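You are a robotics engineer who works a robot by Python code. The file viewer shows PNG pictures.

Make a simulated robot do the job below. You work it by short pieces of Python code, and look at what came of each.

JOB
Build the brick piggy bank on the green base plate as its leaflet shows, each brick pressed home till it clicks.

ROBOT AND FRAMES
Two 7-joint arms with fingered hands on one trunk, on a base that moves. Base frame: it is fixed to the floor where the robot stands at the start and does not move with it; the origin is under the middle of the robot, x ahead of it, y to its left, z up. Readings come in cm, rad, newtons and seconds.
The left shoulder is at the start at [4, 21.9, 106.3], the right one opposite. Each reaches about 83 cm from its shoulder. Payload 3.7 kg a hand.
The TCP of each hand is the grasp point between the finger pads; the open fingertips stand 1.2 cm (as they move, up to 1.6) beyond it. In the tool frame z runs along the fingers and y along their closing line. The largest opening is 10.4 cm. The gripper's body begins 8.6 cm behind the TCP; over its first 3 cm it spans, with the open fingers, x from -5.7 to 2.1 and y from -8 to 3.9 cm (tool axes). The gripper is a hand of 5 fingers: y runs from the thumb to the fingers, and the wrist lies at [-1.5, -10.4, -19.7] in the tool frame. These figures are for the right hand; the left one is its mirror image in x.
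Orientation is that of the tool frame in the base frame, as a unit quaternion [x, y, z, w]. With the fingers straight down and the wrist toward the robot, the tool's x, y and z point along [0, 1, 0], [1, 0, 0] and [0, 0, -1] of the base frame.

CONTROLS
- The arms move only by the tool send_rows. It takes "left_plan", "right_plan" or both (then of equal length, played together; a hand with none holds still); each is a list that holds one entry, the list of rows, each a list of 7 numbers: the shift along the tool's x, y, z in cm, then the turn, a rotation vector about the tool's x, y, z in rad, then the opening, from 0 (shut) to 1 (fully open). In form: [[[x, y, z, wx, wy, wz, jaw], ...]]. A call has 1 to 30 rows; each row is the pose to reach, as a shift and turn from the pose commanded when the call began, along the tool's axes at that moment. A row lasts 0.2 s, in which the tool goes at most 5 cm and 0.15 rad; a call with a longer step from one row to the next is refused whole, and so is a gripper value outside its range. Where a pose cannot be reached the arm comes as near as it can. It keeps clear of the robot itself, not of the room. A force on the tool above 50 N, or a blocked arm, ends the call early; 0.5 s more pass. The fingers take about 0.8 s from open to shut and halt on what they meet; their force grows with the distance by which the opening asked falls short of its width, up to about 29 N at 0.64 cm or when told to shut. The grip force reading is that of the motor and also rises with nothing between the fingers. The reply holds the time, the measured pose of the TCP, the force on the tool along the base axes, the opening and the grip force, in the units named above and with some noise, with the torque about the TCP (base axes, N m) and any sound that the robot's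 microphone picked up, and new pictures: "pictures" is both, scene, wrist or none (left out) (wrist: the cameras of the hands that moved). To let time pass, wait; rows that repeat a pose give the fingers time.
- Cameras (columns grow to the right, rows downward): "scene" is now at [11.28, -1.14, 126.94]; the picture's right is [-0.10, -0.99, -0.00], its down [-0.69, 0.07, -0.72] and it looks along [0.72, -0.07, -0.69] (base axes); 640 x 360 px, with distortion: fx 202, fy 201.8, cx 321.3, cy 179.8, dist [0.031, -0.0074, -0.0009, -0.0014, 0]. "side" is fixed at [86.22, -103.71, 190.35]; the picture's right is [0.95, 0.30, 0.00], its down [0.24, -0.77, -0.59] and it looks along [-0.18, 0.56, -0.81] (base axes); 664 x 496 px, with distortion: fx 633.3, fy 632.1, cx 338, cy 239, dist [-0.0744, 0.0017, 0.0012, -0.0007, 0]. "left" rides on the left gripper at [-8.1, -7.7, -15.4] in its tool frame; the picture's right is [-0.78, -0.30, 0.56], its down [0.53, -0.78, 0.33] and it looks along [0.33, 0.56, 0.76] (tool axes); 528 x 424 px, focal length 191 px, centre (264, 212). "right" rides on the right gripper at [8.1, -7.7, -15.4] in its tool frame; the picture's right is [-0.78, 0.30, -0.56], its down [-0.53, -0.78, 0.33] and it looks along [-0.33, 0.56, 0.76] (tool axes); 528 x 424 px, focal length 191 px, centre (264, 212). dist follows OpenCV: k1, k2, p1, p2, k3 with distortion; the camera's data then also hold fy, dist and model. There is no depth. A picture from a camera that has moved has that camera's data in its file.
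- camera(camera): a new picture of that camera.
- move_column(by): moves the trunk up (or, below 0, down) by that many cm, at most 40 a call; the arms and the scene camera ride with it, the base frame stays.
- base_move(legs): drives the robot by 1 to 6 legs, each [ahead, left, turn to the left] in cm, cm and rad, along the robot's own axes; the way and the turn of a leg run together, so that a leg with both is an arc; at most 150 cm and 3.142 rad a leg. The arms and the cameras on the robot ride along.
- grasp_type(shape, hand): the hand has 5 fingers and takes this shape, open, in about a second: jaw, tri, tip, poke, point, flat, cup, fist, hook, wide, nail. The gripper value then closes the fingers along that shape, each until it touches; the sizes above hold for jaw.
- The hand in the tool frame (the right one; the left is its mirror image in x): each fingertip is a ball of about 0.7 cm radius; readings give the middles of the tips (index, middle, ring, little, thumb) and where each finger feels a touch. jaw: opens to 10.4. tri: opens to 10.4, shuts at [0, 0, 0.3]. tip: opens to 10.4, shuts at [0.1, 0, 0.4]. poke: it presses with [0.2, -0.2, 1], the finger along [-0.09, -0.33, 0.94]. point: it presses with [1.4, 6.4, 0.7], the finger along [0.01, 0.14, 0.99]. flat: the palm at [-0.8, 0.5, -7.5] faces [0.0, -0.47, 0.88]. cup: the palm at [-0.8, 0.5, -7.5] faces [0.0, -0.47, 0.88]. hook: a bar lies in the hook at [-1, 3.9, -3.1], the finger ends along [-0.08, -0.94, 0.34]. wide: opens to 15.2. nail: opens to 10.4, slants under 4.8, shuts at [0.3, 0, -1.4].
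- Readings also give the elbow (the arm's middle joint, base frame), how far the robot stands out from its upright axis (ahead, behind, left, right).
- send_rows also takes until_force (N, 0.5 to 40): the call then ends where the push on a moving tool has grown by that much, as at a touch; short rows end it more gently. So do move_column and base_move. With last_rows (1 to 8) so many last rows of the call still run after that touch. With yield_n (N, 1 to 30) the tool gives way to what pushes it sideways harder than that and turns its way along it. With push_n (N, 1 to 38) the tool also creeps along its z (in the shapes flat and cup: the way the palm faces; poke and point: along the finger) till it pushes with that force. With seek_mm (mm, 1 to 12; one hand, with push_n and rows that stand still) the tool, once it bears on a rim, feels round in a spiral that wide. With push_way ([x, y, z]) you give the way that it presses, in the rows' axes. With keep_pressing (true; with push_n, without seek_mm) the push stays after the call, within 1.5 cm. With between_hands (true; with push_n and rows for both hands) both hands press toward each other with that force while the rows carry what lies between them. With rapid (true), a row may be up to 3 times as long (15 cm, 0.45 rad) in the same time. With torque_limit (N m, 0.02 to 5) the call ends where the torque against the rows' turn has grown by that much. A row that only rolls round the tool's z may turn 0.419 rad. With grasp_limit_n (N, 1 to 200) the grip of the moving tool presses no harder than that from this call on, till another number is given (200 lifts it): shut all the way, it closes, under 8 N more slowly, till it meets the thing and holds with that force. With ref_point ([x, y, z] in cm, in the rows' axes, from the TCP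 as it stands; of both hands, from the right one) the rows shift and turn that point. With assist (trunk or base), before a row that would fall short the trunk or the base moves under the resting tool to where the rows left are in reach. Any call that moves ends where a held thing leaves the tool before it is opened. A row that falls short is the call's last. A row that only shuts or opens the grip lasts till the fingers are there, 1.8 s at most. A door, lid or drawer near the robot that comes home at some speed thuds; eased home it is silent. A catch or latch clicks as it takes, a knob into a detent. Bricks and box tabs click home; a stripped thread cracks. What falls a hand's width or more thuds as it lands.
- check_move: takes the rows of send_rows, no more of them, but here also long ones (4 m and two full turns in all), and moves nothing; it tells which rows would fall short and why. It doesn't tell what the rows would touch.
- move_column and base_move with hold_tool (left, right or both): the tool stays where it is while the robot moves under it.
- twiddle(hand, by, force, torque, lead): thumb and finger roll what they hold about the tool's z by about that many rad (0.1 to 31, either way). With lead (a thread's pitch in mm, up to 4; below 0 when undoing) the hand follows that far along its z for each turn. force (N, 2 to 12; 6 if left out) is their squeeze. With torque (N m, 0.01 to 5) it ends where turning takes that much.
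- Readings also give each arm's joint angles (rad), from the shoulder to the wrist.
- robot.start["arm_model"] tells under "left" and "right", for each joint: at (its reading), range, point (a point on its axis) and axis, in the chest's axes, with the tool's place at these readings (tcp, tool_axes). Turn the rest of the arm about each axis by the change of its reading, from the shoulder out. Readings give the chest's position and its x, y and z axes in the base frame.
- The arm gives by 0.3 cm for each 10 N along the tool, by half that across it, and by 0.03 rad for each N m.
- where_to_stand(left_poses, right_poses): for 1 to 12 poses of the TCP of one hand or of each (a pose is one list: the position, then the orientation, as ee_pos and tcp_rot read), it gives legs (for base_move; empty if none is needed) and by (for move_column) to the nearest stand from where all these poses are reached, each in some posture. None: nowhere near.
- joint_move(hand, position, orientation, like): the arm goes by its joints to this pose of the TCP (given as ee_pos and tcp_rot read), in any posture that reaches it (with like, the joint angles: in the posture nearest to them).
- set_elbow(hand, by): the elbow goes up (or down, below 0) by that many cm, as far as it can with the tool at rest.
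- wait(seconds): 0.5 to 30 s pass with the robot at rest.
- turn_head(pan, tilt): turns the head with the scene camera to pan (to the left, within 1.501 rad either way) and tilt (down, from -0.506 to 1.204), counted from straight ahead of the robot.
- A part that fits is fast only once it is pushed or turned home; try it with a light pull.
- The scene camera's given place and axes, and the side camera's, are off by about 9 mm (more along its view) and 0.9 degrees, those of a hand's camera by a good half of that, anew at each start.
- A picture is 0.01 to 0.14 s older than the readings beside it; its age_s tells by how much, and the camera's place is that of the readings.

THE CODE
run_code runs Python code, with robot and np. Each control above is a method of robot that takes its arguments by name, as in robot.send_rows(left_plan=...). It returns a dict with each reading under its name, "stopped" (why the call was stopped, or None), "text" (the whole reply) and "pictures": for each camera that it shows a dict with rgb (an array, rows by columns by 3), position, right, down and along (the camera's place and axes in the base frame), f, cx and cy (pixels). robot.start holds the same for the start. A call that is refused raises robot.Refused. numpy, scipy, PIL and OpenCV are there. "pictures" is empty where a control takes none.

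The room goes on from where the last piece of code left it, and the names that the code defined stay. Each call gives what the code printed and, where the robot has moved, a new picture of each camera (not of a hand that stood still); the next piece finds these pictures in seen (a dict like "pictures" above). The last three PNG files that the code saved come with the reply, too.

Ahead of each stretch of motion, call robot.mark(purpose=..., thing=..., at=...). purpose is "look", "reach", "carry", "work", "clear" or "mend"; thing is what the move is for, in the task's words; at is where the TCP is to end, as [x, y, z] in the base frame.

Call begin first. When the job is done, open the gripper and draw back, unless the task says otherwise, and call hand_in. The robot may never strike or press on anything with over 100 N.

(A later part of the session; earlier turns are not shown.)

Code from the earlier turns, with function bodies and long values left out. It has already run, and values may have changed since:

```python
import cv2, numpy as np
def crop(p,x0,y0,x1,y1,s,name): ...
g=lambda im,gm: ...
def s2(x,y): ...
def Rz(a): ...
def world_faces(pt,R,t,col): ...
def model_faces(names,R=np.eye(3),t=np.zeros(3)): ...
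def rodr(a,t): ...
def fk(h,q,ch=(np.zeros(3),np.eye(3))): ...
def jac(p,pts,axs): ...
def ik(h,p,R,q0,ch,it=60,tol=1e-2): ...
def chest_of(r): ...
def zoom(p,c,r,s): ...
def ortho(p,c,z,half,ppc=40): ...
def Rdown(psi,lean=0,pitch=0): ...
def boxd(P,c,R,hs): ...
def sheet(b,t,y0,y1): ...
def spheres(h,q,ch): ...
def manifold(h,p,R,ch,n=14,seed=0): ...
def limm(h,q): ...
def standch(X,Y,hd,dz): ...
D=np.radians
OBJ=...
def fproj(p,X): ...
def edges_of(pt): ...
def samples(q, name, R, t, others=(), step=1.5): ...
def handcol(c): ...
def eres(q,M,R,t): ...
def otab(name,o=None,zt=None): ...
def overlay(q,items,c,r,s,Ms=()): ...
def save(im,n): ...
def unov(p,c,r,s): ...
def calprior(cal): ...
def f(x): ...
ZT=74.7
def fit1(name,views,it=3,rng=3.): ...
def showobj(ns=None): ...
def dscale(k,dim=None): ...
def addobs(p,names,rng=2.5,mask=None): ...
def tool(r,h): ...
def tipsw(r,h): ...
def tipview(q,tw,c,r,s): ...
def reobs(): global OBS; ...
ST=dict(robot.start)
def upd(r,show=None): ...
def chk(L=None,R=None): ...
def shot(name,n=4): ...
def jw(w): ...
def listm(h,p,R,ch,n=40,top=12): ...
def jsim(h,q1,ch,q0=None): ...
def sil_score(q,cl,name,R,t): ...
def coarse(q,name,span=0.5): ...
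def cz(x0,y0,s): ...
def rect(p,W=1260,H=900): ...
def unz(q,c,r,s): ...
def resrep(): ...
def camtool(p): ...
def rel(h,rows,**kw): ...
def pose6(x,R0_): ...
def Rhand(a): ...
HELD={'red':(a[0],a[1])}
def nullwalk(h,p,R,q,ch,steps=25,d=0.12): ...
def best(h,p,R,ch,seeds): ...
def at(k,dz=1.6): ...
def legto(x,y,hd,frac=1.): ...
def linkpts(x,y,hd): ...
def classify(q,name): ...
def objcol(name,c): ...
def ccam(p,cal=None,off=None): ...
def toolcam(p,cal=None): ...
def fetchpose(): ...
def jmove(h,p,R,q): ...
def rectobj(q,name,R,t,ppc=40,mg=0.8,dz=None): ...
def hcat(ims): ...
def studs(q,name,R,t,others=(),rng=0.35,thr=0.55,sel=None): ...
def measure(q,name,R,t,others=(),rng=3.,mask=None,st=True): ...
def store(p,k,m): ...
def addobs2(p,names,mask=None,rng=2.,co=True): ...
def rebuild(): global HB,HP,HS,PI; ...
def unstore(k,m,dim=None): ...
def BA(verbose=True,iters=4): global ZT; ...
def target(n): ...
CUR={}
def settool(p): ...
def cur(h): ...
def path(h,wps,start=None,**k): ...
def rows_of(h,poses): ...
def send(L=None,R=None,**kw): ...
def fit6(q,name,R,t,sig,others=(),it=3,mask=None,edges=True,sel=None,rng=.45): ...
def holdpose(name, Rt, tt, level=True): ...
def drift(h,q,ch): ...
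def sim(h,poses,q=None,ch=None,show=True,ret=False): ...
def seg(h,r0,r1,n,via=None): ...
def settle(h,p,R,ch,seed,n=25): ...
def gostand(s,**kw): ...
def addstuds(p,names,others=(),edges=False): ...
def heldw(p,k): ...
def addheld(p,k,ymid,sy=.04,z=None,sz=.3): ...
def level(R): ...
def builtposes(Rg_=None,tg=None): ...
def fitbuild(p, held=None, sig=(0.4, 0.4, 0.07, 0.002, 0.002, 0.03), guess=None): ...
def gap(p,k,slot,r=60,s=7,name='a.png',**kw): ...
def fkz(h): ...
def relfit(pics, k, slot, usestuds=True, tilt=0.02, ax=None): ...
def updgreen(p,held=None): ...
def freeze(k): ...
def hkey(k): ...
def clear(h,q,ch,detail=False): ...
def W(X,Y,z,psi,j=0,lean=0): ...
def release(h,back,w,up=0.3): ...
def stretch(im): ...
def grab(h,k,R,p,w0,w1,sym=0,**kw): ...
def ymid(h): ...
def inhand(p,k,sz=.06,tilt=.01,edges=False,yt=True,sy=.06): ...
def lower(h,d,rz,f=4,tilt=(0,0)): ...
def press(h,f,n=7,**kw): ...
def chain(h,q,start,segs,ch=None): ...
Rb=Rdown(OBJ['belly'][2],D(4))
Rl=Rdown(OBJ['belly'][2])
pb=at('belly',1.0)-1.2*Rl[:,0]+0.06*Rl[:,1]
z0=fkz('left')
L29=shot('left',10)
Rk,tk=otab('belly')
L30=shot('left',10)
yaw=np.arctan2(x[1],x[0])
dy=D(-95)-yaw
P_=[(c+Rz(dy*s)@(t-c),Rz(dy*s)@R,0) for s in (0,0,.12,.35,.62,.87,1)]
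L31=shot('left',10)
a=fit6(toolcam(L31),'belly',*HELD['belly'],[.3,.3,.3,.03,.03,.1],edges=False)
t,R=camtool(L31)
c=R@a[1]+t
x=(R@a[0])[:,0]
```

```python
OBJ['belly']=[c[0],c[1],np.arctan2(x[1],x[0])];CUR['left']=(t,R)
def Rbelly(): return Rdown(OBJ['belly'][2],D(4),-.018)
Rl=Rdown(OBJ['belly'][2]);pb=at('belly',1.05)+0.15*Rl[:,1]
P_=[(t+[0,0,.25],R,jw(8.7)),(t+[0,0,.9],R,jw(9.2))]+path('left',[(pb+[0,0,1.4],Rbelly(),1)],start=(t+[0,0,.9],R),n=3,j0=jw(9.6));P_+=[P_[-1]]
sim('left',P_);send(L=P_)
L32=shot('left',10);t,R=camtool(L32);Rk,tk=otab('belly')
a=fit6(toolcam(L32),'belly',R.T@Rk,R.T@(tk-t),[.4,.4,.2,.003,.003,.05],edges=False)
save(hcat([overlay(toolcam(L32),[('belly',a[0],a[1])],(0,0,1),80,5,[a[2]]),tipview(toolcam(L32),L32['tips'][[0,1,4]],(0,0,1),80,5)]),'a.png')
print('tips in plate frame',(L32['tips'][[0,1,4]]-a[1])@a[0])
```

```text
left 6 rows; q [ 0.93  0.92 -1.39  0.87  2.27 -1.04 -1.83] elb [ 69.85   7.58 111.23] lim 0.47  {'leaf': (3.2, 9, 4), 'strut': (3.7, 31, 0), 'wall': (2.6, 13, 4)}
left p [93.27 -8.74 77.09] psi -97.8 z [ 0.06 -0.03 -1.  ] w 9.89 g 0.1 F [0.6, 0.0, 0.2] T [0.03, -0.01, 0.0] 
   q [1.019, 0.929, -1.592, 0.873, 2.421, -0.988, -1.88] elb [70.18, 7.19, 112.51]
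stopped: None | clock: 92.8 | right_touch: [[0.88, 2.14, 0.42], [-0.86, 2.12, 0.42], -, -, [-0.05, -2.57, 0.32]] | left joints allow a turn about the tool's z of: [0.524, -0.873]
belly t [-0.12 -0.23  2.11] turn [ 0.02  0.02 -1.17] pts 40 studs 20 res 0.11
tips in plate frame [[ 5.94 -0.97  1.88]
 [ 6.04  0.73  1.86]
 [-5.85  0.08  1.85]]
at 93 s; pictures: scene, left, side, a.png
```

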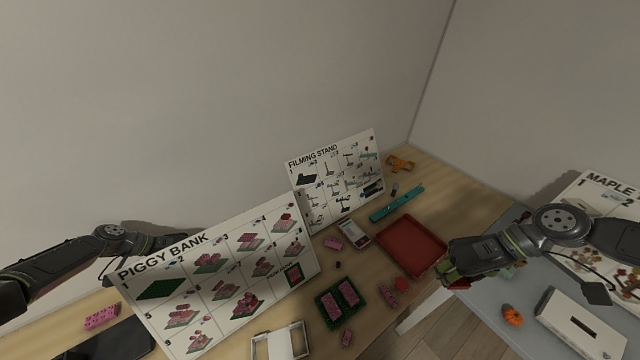

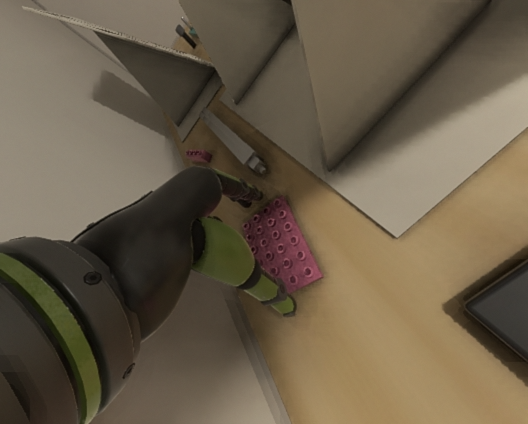

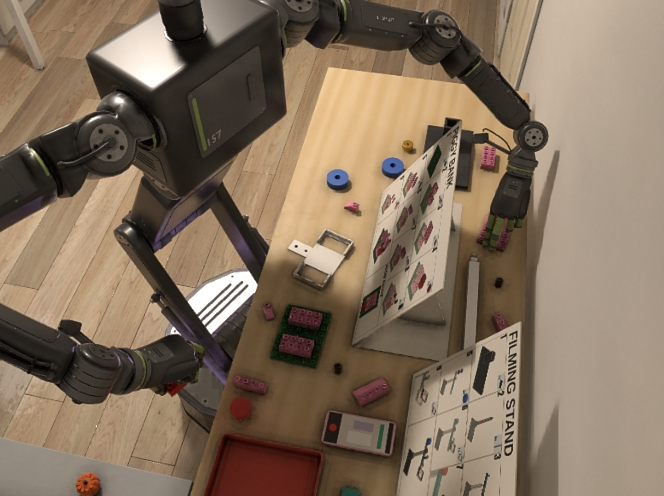

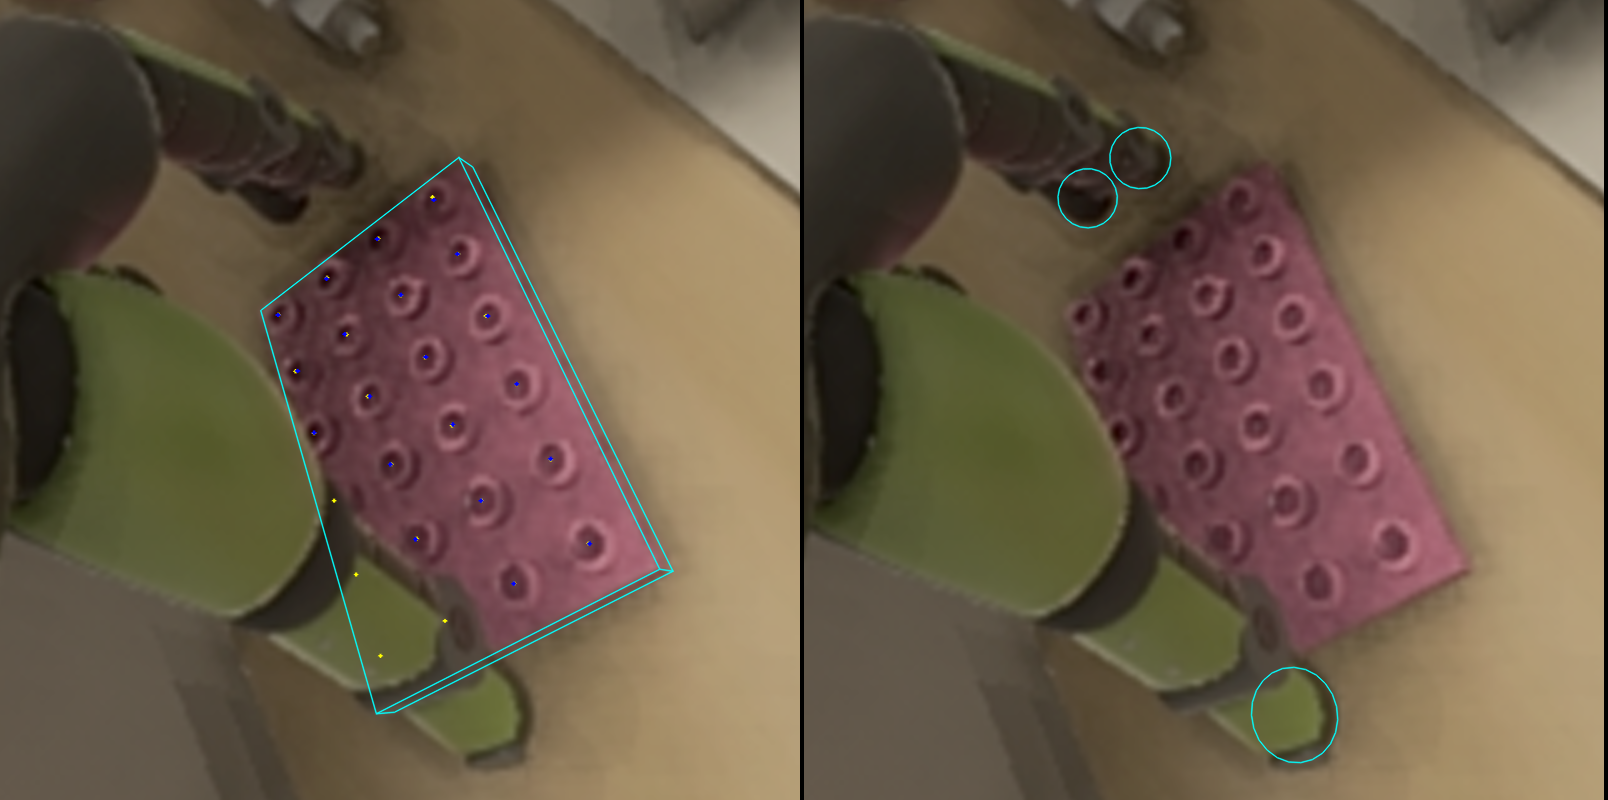

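```python
rz=D(-1.0);dn=R.T@np.array([0,0,-1.])
r=rel('left',[list(dn*z+[0,-.06,0])+[0,0,rz,1] for z in (.4,.7,.9,1.0,1.0,1.0,1.0)],push_n=6,push_way=[float(v) for v in dn]);print(ST['left_fingertips'])
r=rel('left',[[0,0,0,0,0,0,0]],push_n=6,grasp_limit_n=6,push_way=[float(v) for v in dn]);print(ST['left_fingertips'])
L33=shot('left',10);HELD['belly']=(a[0]@Rz(0),np.array([0,-.15,1.05]))
a=fit6(toolcam(L33),'belly',*HELD['belly'],[.3,.3,.3,.05,.05,.05],edges=False);HELD['belly']=a[:2]
save(hcat([overlay(toolcam(L33),[('belly',a[0],a[1])],(0,0,1),80,5,[a[2]]),tipview(toolcam(L33),L33['tips'][[0,1,4]],(0,0,1),80,5)]),'a.png')
print('tips in plate frame',(L33['tips'][[0,1,4]]-a[1])@a[0],'plate up in world',camtool(L33)[1]@a[0][:,2])
```

```text
left p [93.16 -8.77 75.86] psi -97.2 z [ 0.06 -0.04 -1.  ] w 9.89 g 0.0 F [-1.3, 1.7, 5.8] T [-0.24, 0.04, -0.08] 
   q [0.981, 0.894, -1.562, 0.805, 2.442, -1.0, -1.92] elb [70.7, 6.82, 111.27]
stopped: None | clock: 94.8 | left_mean force: [-1.3, 1.01, 6.96] | left_touch: [-, [0.52, 6.15, 1.16], -, -, [-0.08, -6.03, 0.66]] | right_mean force: [-0.17, -0.06, -0.22] | right_touch: [[0.83, 2.1, 0.42], [-0.83, 2.12, 0.41], -, -, [-0.01, -2.63, 0.28]] | left joints allow a turn about the tool's z of: [0.524, -1.222]
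[[-0.89, 5.75, 0.27], [0.96, 5.94, 0.41], [2.56, -0.64, -5.53], [3.64, -0.81, -6.29], [0.0, -6.06, 0.04]]
left p [93.34 -8.81 76.1 ] psi -97.0 z [ 0.06 -0.04 -1.  ] w 9.58 g 0.0 F [-0.1, -0.2, 5.0] T [0.12, 0.01, 0.0] 
   q [0.984, 0.894, -1.566, 0.81, 2.436, -0.995, -1.913] elb [70.58, 6.68, 111.34]
stopped: None | clock: 95.5 | left_touch: [[-0.88, 5.38, 0.91], [0.45, 5.5, 1.08], -, -, [0.04, -5.83, 0.82]] | right_touch: [[0.78, 2.11, 0.43], [-1.0, 2.12, 0.37], -, -, [0.04, -2.58, 0.29]] | left joints allow a turn about the tool's z of: [0.524, -1.222]
[[-0.92, 5.42, 0.4], [0.97, 5.29, 0.24], [2.56, -0.64, -5.53], [3.64, -0.81, -6.29], [0.01, -5.77, 0.14]]
belly t [-0.07 -0.17  0.97] turn [0.7  0.74 0.95] pts 34 studs 17 res 0.15
tips in plate frame [[ 5.57 -0.87  0.68]
 [ 5.43  1.01  0.94]
 [-5.62  0.02  0.67]] plate up in world [-0.01 -0.    1.  ]
at 95 s; pictures: scene, left, side, a.png
```

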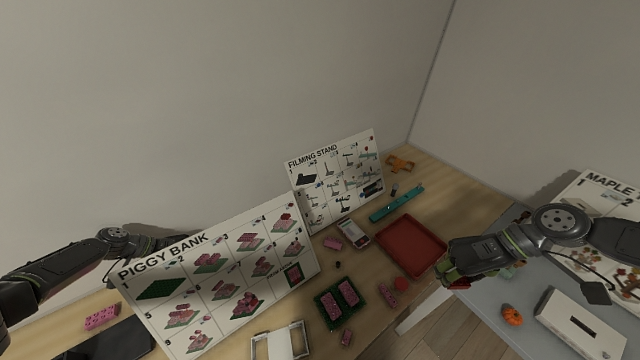

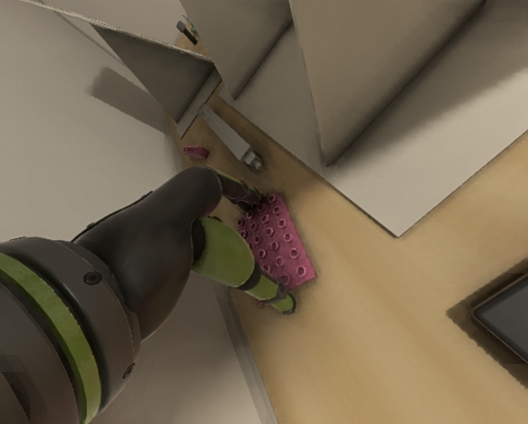

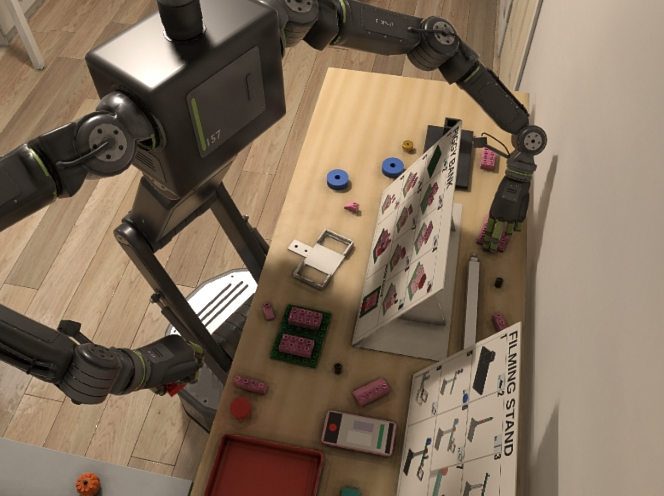

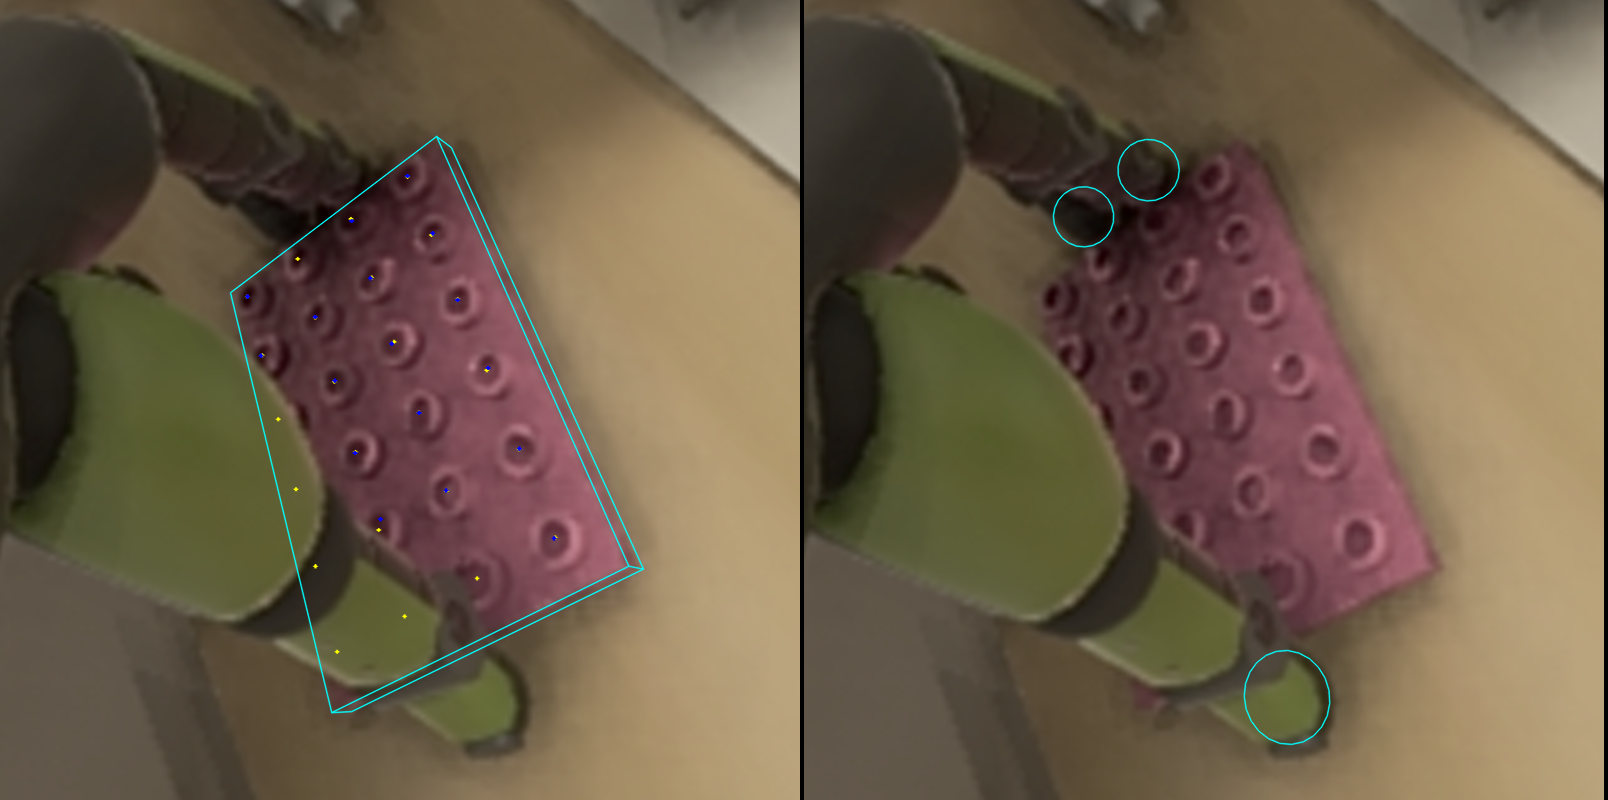

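```python
r=rel('left',[[0,0,0,0,0,0,0]]*4,push_n=4,push_way=[float(v) for v in dn]);print(ST['left_fingertips'])
def look_belly():
    global a
    p=shot('left',10);a=fit6(toolcam(p),'belly',*HELD['belly'],[.3,.3,.3,.05,.05,.05],edges=False);HELD['belly']=a[:2]
    save(hcat([overlay(toolcam(p),[('belly',a[0],a[1])],(0,0,1),80,5,[a[2]]),tipview(toolcam(p),p['tips'][[0,1,4]],(0,0,1),80,5)]),'a.png')
    t,R=camtool(p);print('tips in plate frame',(p['tips'][[0,1,4]]-a[1])@a[0],'up',R@a[0][:,2]*100,'at',R@a[1]+t);return p
L34=look_belly()
```

```text
left p [93.2  -8.73 75.95] psi -96.9 z [ 0.06 -0.03 -1.  ] w 9.27 g 5.6 F [0.6, 0.9, 4.9] T [0.05, 0.01, -0.04] 
   q [0.986, 0.901, -1.567, 0.82, 2.431, -0.99, -1.906] elb [70.64, 6.61, 111.73]
stopped: None | clock: 96.7 | left_mean force: [-0.32, 0.2, 5.03] | left_touch: [[-0.96, 5.21, 1.12], [0.86, 4.61, 0.6], -, -, [-0.02, -5.17, 0.53]] | right_mean force: [0.24, -0.23, -0.04] | right_touch: [[0.8, 2.06, 0.41], [-0.92, 2.09, 0.4], -, -, [0.02, -2.6, 0.28]] | left joints allow a turn about the tool's z of: [0.524, -0.873]
[[-0.77, 5.25, 0.52], [0.93, 5.03, 0.38], [2.42, -0.67, -5.99], [3.58, -0.91, -6.46], [-0.01, -5.65, 0.23]]
belly t [-0.05 -0.23  1.07] turn [-0.28 -0.32 -0.56] pts 36 studs 18 res 0.13
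tips in plate frame [[ 5.46 -0.79  0.63]
 [ 5.25  0.9   0.87]
 [-5.44  0.03  0.71]] up [-1.06  0.03 99.99] at [93.24 -8.46 75.06]
at 97 s; pictures: scene, left, side, a.png
```

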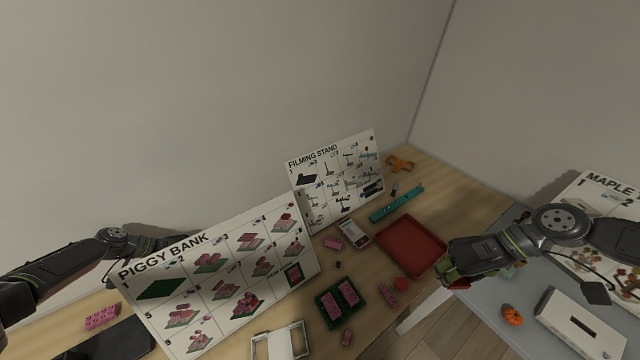

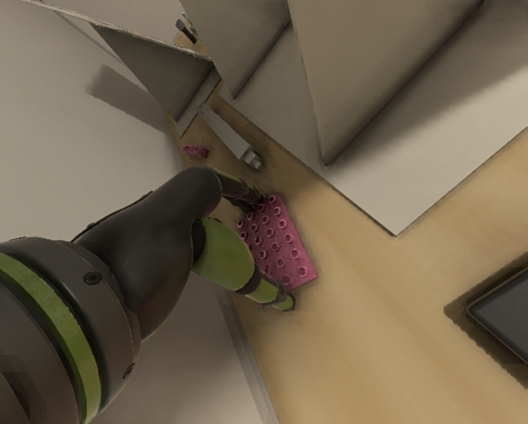

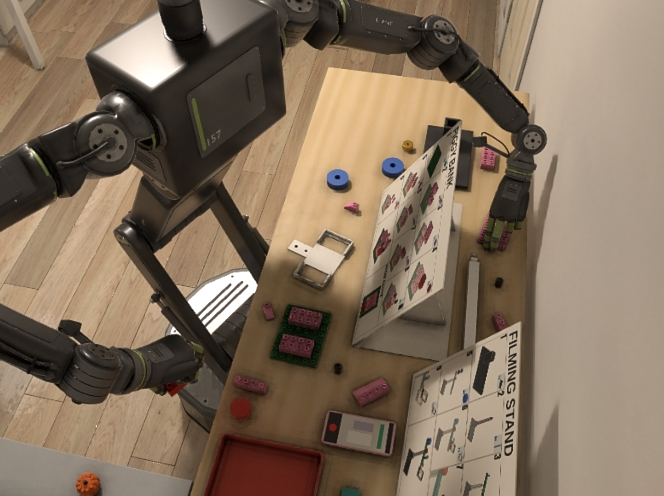

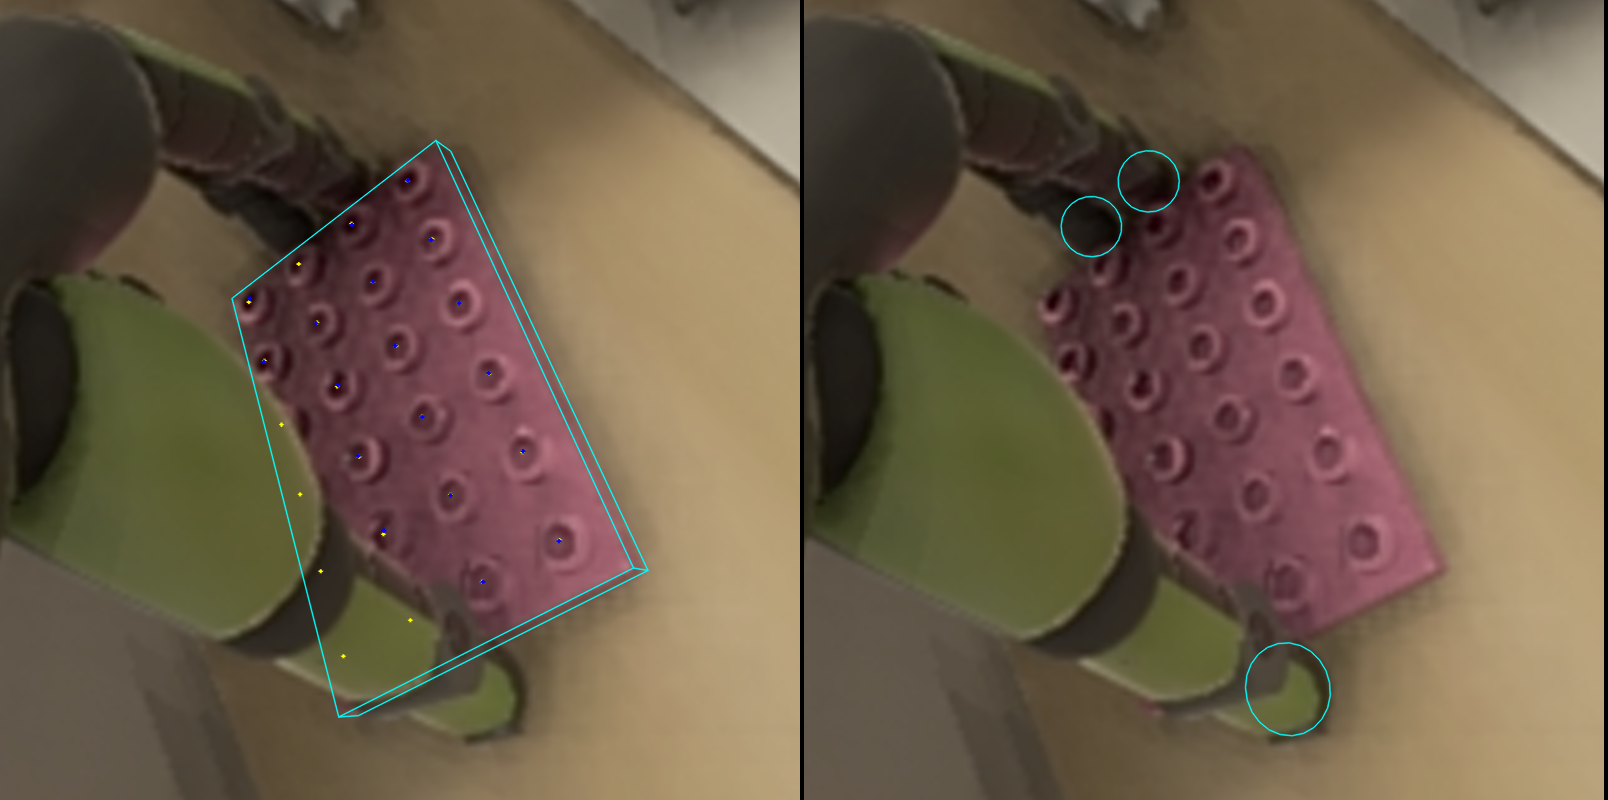

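```python
robot.mark(purpose='carry',thing='pink 4x6 plate',at=[float(v) for v in target('belly')[1]+[0,0,1]])
r=rel('left',[list(-dn*z)+[0,0,0,0] for z in (.2,.5,1.0,1.6)]);print(ST['left_fingertips'])
L35=look_belly()
```

```text
left p [93.05 -8.76 77.52] psi -97.0 z [ 0.06 -0.03 -1.  ] w 7.62 g 0.1 F [-0.7, 0.0, 0.5] T [-0.04, 0.02, -0.01] 
   q [1.011, 0.942, -1.569, 0.894, 2.405, -0.983, -1.861] elb [70.31, 7.83, 112.52]
stopped: stopped in row 4 (left hand): the held thing left the tool; the commanded pose is now the measured one | clock: 98.6 | right_touch: [[0.81, 2.15, 0.41], [-0.84, 2.14, 0.35], -, -, [0.05, -2.6, 0.37]] | left joints allow a turn about the tool's z of: [0.698, -0.873] | stopped in row 4 (left hand): the held thing left the tool; the commanded pose is now the measured one
[[-0.95, 5.03, 0.43], [0.91, 3.65, 0.35], [2.48, -0.69, -5.64], [3.63, -0.86, -6.22], [-0.03, -4.73, 0.27]]
belly t [-0.19  0.32  2.13] turn [ 0.84 -0.86 -1.96] pts 34 studs 17 res 0.11
tips in plate frame [[ 4.6  -1.09  1.8 ]
 [ 3.3   0.82  1.97]
 [-5.11  0.24  1.68]] up [ 0.77 -1.21 99.99] at [92.93 -9.04 75.28]
at 101 s; pictures: scene, left, side, a.png
```

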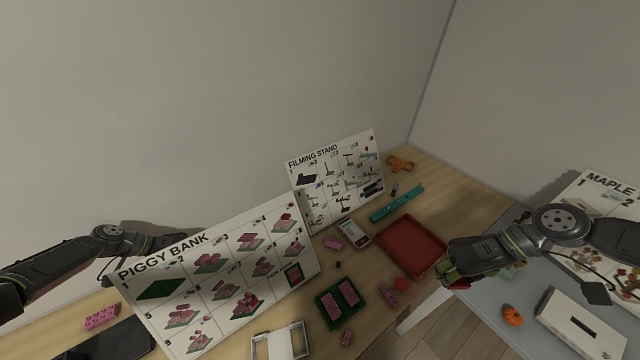

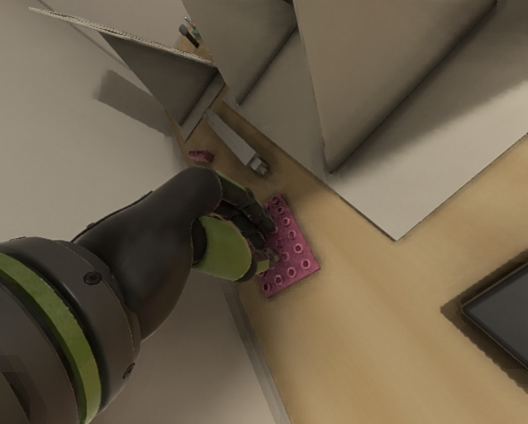

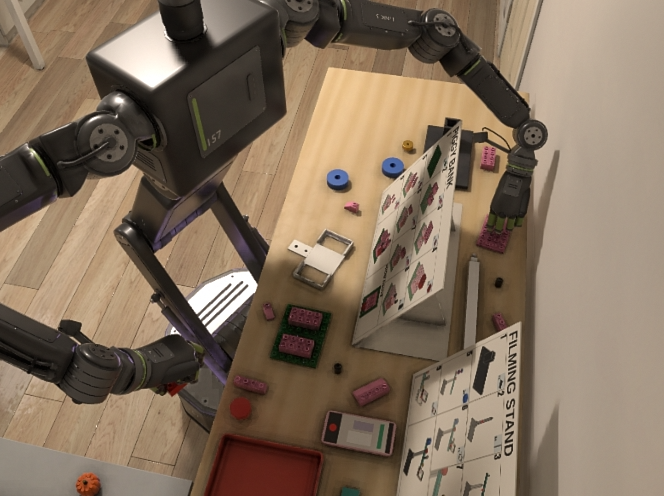

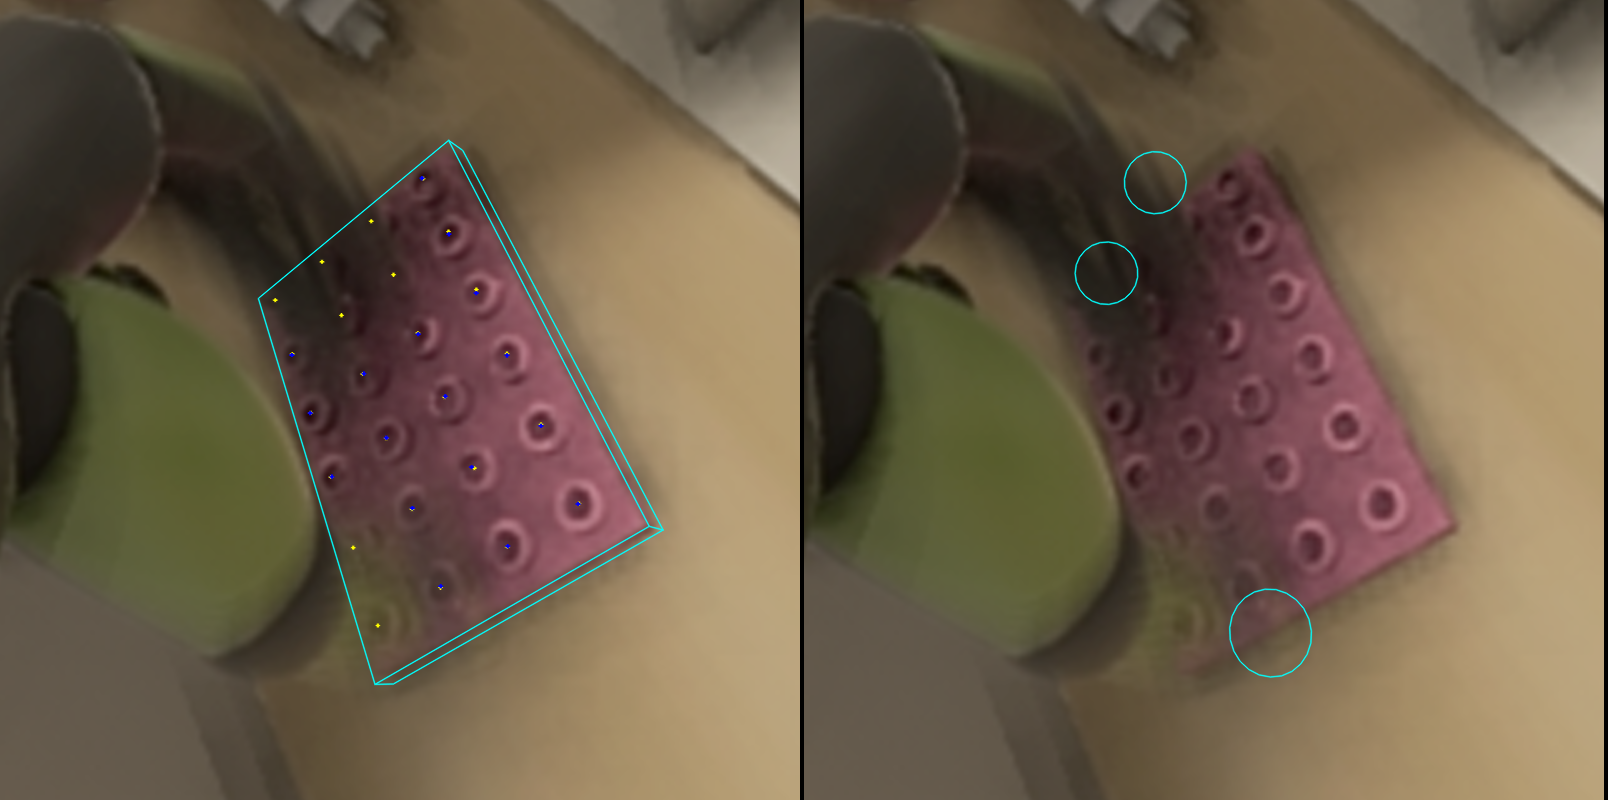

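```python
p=shot('left',10)
save(cv2.resize(g(p['rgb'],0.8),None,fx=2,fy=2,interpolation=cv2.INTER_CUBIC),'a.png')
ps=shot('scene',6);save(cv2.resize(g(ps['rgb'],0.8),None,fx=2,fy=2,interpolation=cv2.INTER_CUBIC),'b.png')
pd=shot('side',6);save(cv2.resize(g(pd['rgb'],0.8),None,fx=2,fy=2,interpolation=cv2.INTER_CUBIC),'c.png')
print({k:v for k,v in ST.items() if k not in('pictures','text','arm_model')})
```

```text
{'stopped': 'stopped in row 4 (left hand): the held thing left the tool; the commanded pose is now the measured one', 'clock': 98.6, 'left_ee_pos': [93.05, -8.76, 77.52], 'left_tcp_rot': [0.998, -0.061, 0.03, 0.013], 'left_ft_force': [-0.7, 0.0, 0.5], 'left_ft_torque': [-0.04, 0.02, -0.01], 'left_width': 7.62, 'left_grip_force': 0.1, 'left_shape': 'tri', 'left_fingertips': [[-0.95, 5.03, 0.43], [0.91, 3.65, 0.35], [2.48, -0.69, -5.64], [3.63, -0.86, -6.22], [-0.03, -4.73, 0.27]], 'left_joint angles': [1.011, 0.942, -1.569, 0.894, 2.405, -0.983, -1.861], 'left_elbow': [70.31, 7.83, 112.52], 'right_ee_pos': [46.37, -70.08, 93.93], 'right_tcp_rot': [0.224, 0.975, -0.001, 0.001], 'right_ft_force': [-0.1, 0.0, 0.3], 'right_ft_torque': [-0.02, 0.02, 0.03], 'right_width': 3.43, 'right_grip_force': 29.2, 'right_shape': 'tri', 'right_fingertips': [[0.82, 2.52, 0.44], [-0.89, 2.51, 0.45], [-2.54, -0.44, -6.48], [-3.69, -0.58, -7.07], [0.02, -3.1, 0.28]], 'right_joint angles': [0.67, 1.745, -1.121, 2.077, 2.204, -0.93, -1.492], 'right_elbow': [16.81, -78.55, 126.89], 'trunk travel left (down, up)': [-47.0, 0.1], 'robot x, y, heading': [33.77, -27.73, -0.37], 'stands out': [54.4, 28.9, 56.0, 59.8], 'chest position': [33.98, -27.86, 123.2], 'chest axes': [[0.9334, -0.3588, -0.0015], [0.3588, 0.9334, 0.0001], [0.0013, -0.0006, 1.0]], 'head pan, tilt': [-0.103, 0.759], "right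 joints allow a turn about the tool's z of": [0.698, -2.618], 'right_touch': [[0.81, 2.15, 0.41], [-0.84, 2.14, 0.35], None, None, [0.05, -2.6, 0.37]], "left joints allow a turn about the tool's z of": [0.698, -0.873], 'left_touch': [[-0.96, 5.21, 1.12], [0.86, 4.61, 0.6], None, None, [-0.02, -5.17, 0.53]], 'stopped in row 7 (left hand)': "the force on the tool changed by as much as was asked; the commanded pose now lies on the row's line, as far along as the tool got", 'left_mean force': [-0.32, 0.2, 5.03], 'right_mean force': [0.24, -0.23, -0.04], 'heard': 'click', 'stopped in row 10 (left hand)': "the force on the tool changed by as much as was asked; the commanded pose now lies on the row's line, as far along as the tool got", 'stopped in row 4 (left hand)': 'the held thing left the tool; the commanded pose is now the measured one'}
at 101 s; pictures: a.png, b.png, c.png
```

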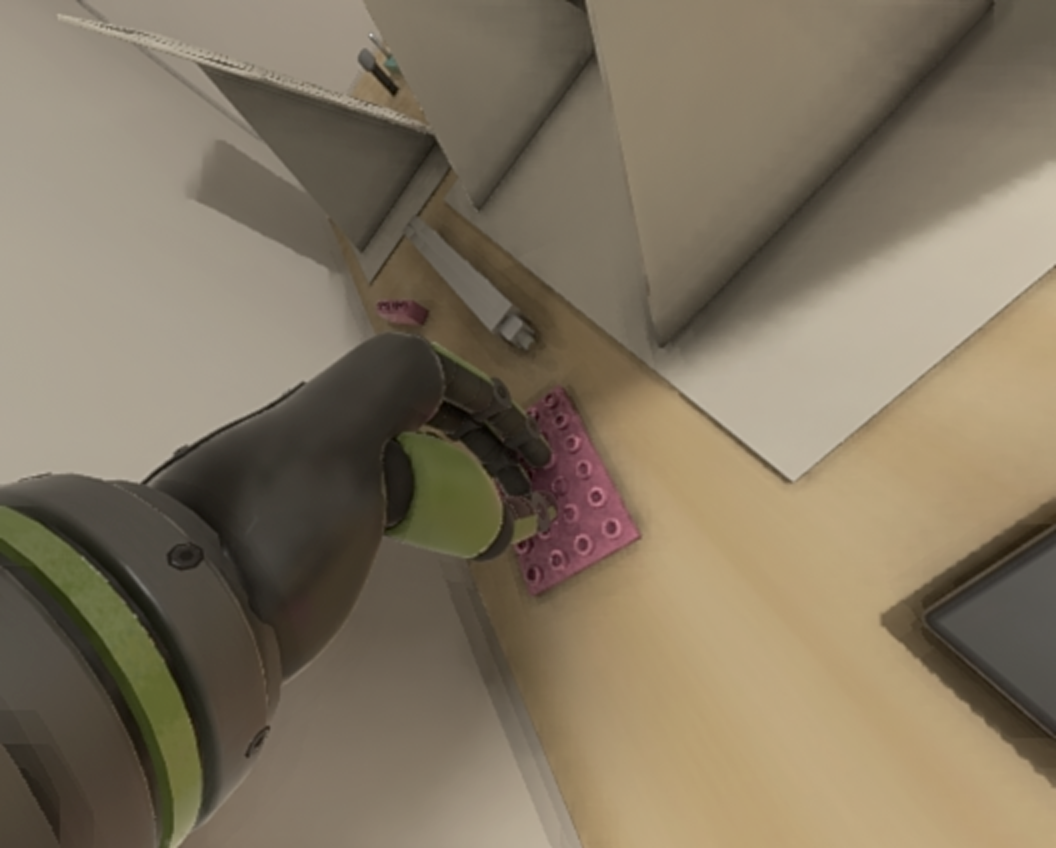

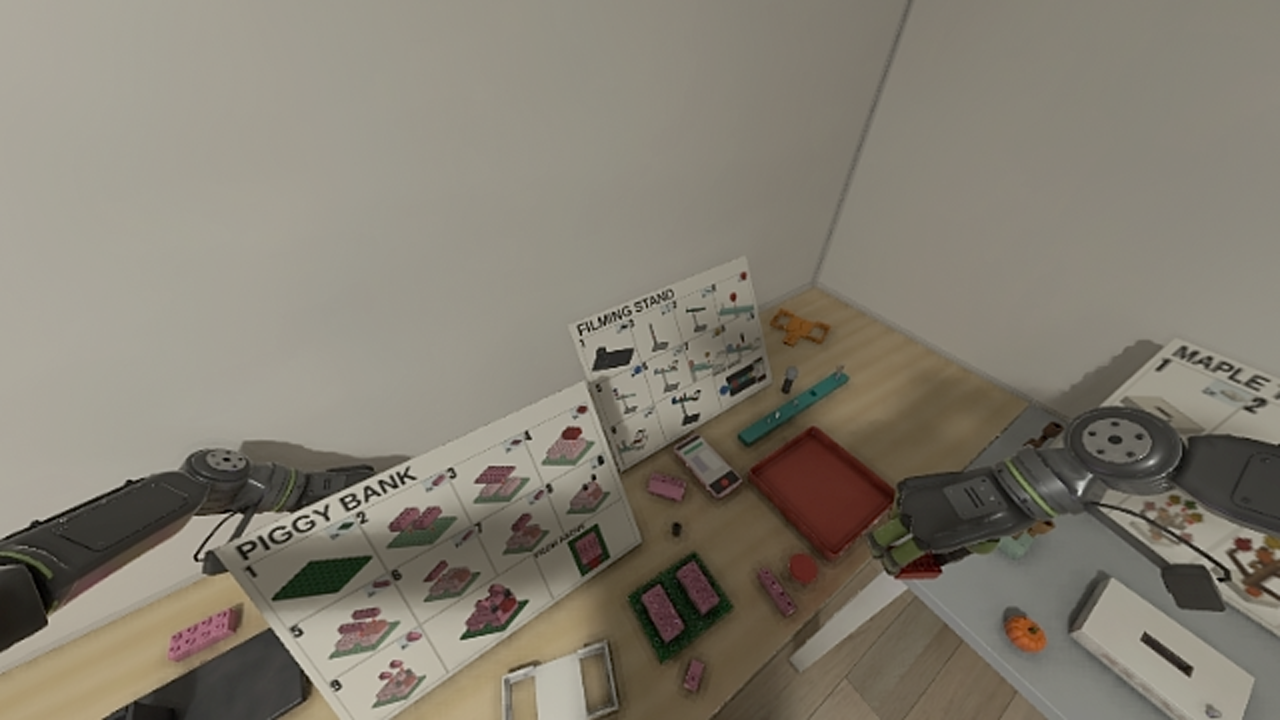

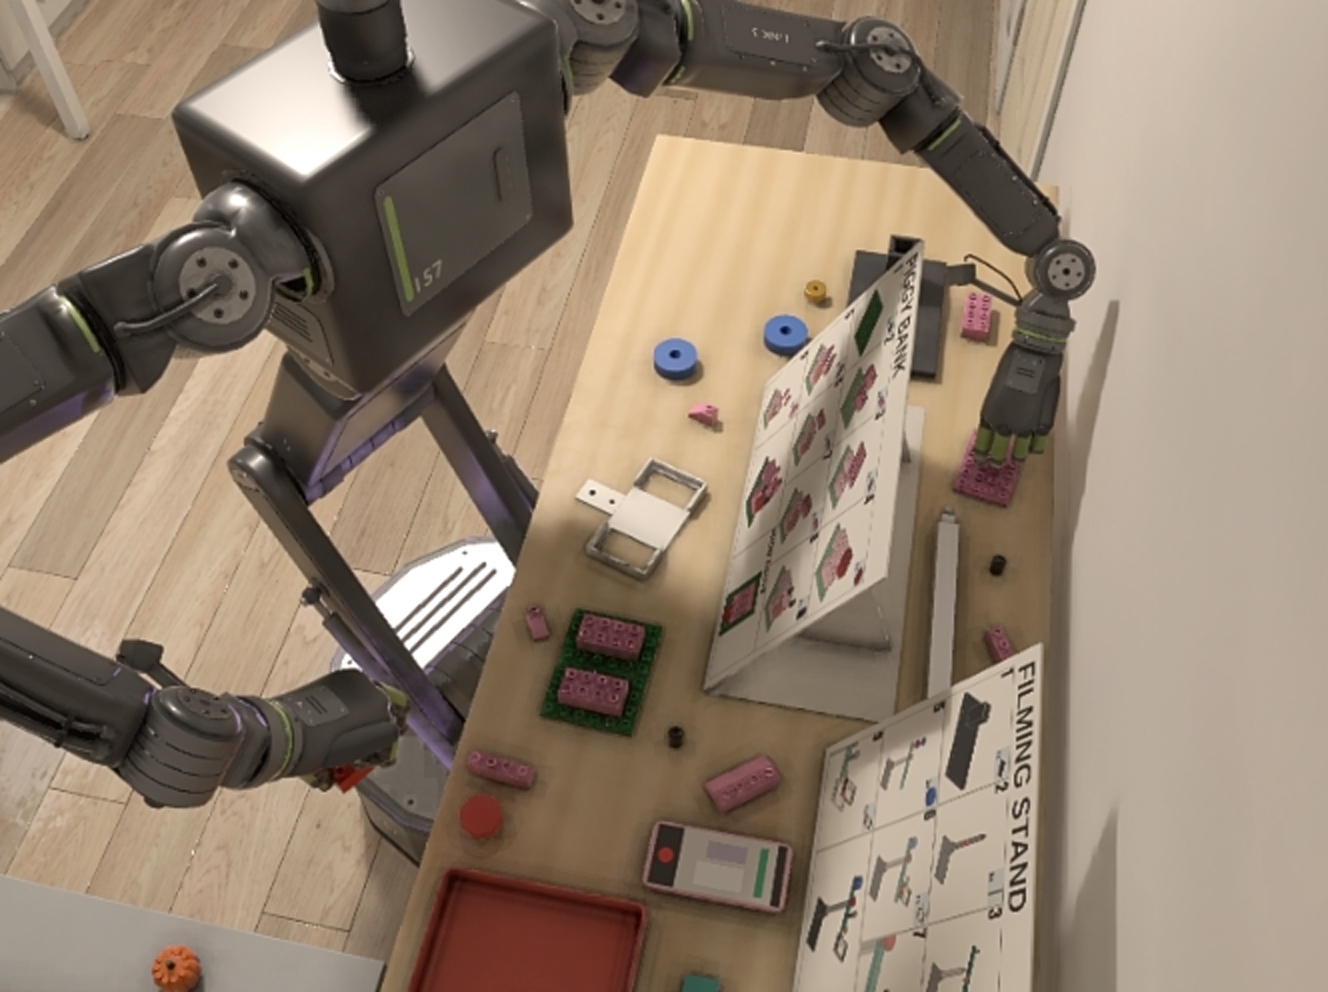

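```python
CUR.clear()
t,R=camtool(p)
Rk,tk=Rz(D(-95.5)),np.array([92.93,-9.04,ZT])
a=fit6(toolcam(p),'belly',R.T@Rk,R.T@(tk-t),[.4,.4,.15,.01,.01,.05],edges=False)
a=fit6(toolcam(p),'belly',a[0],a[1],[.4,.4,.15,.01,.01,.05],edges=False)
w=R@a[1]+t;x=(R@a[0])[:,0];print(w,np.degrees(np.arctan2(x[1],x[0])),(R@a[0])[:,2],t,p.get('tips'))
save(overlay(toolcam(p),[('belly',a[0],a[1])],(0,0,1),70,7,[a[2]]),'a.png')
crop(p,190,160,330,300,7,'b.png')
```

```text
belly t [-0.07  0.44  2.33] turn [-0.34  0.13 -0.58] pts 20 studs 10 res 0.07
belly t [-0.07  0.45  2.32] turn [-0.26  0.12  0.05] pts 20 studs 10 res 0.06
[93.04 -9.18 75.1 ] -95.01087516087611 [-0.    0.01  1.  ] [93.02 -8.67 77.41] [[-0.95  5.03  0.43]
 [ 0.91  3.65  0.35]
 [ 2.48 -0.69 -5.64]
 [ 3.63 -0.86 -6.22]
 [-0.03 -4.73  0.27]]
at 101 s; pictures: a.png, b.png
```

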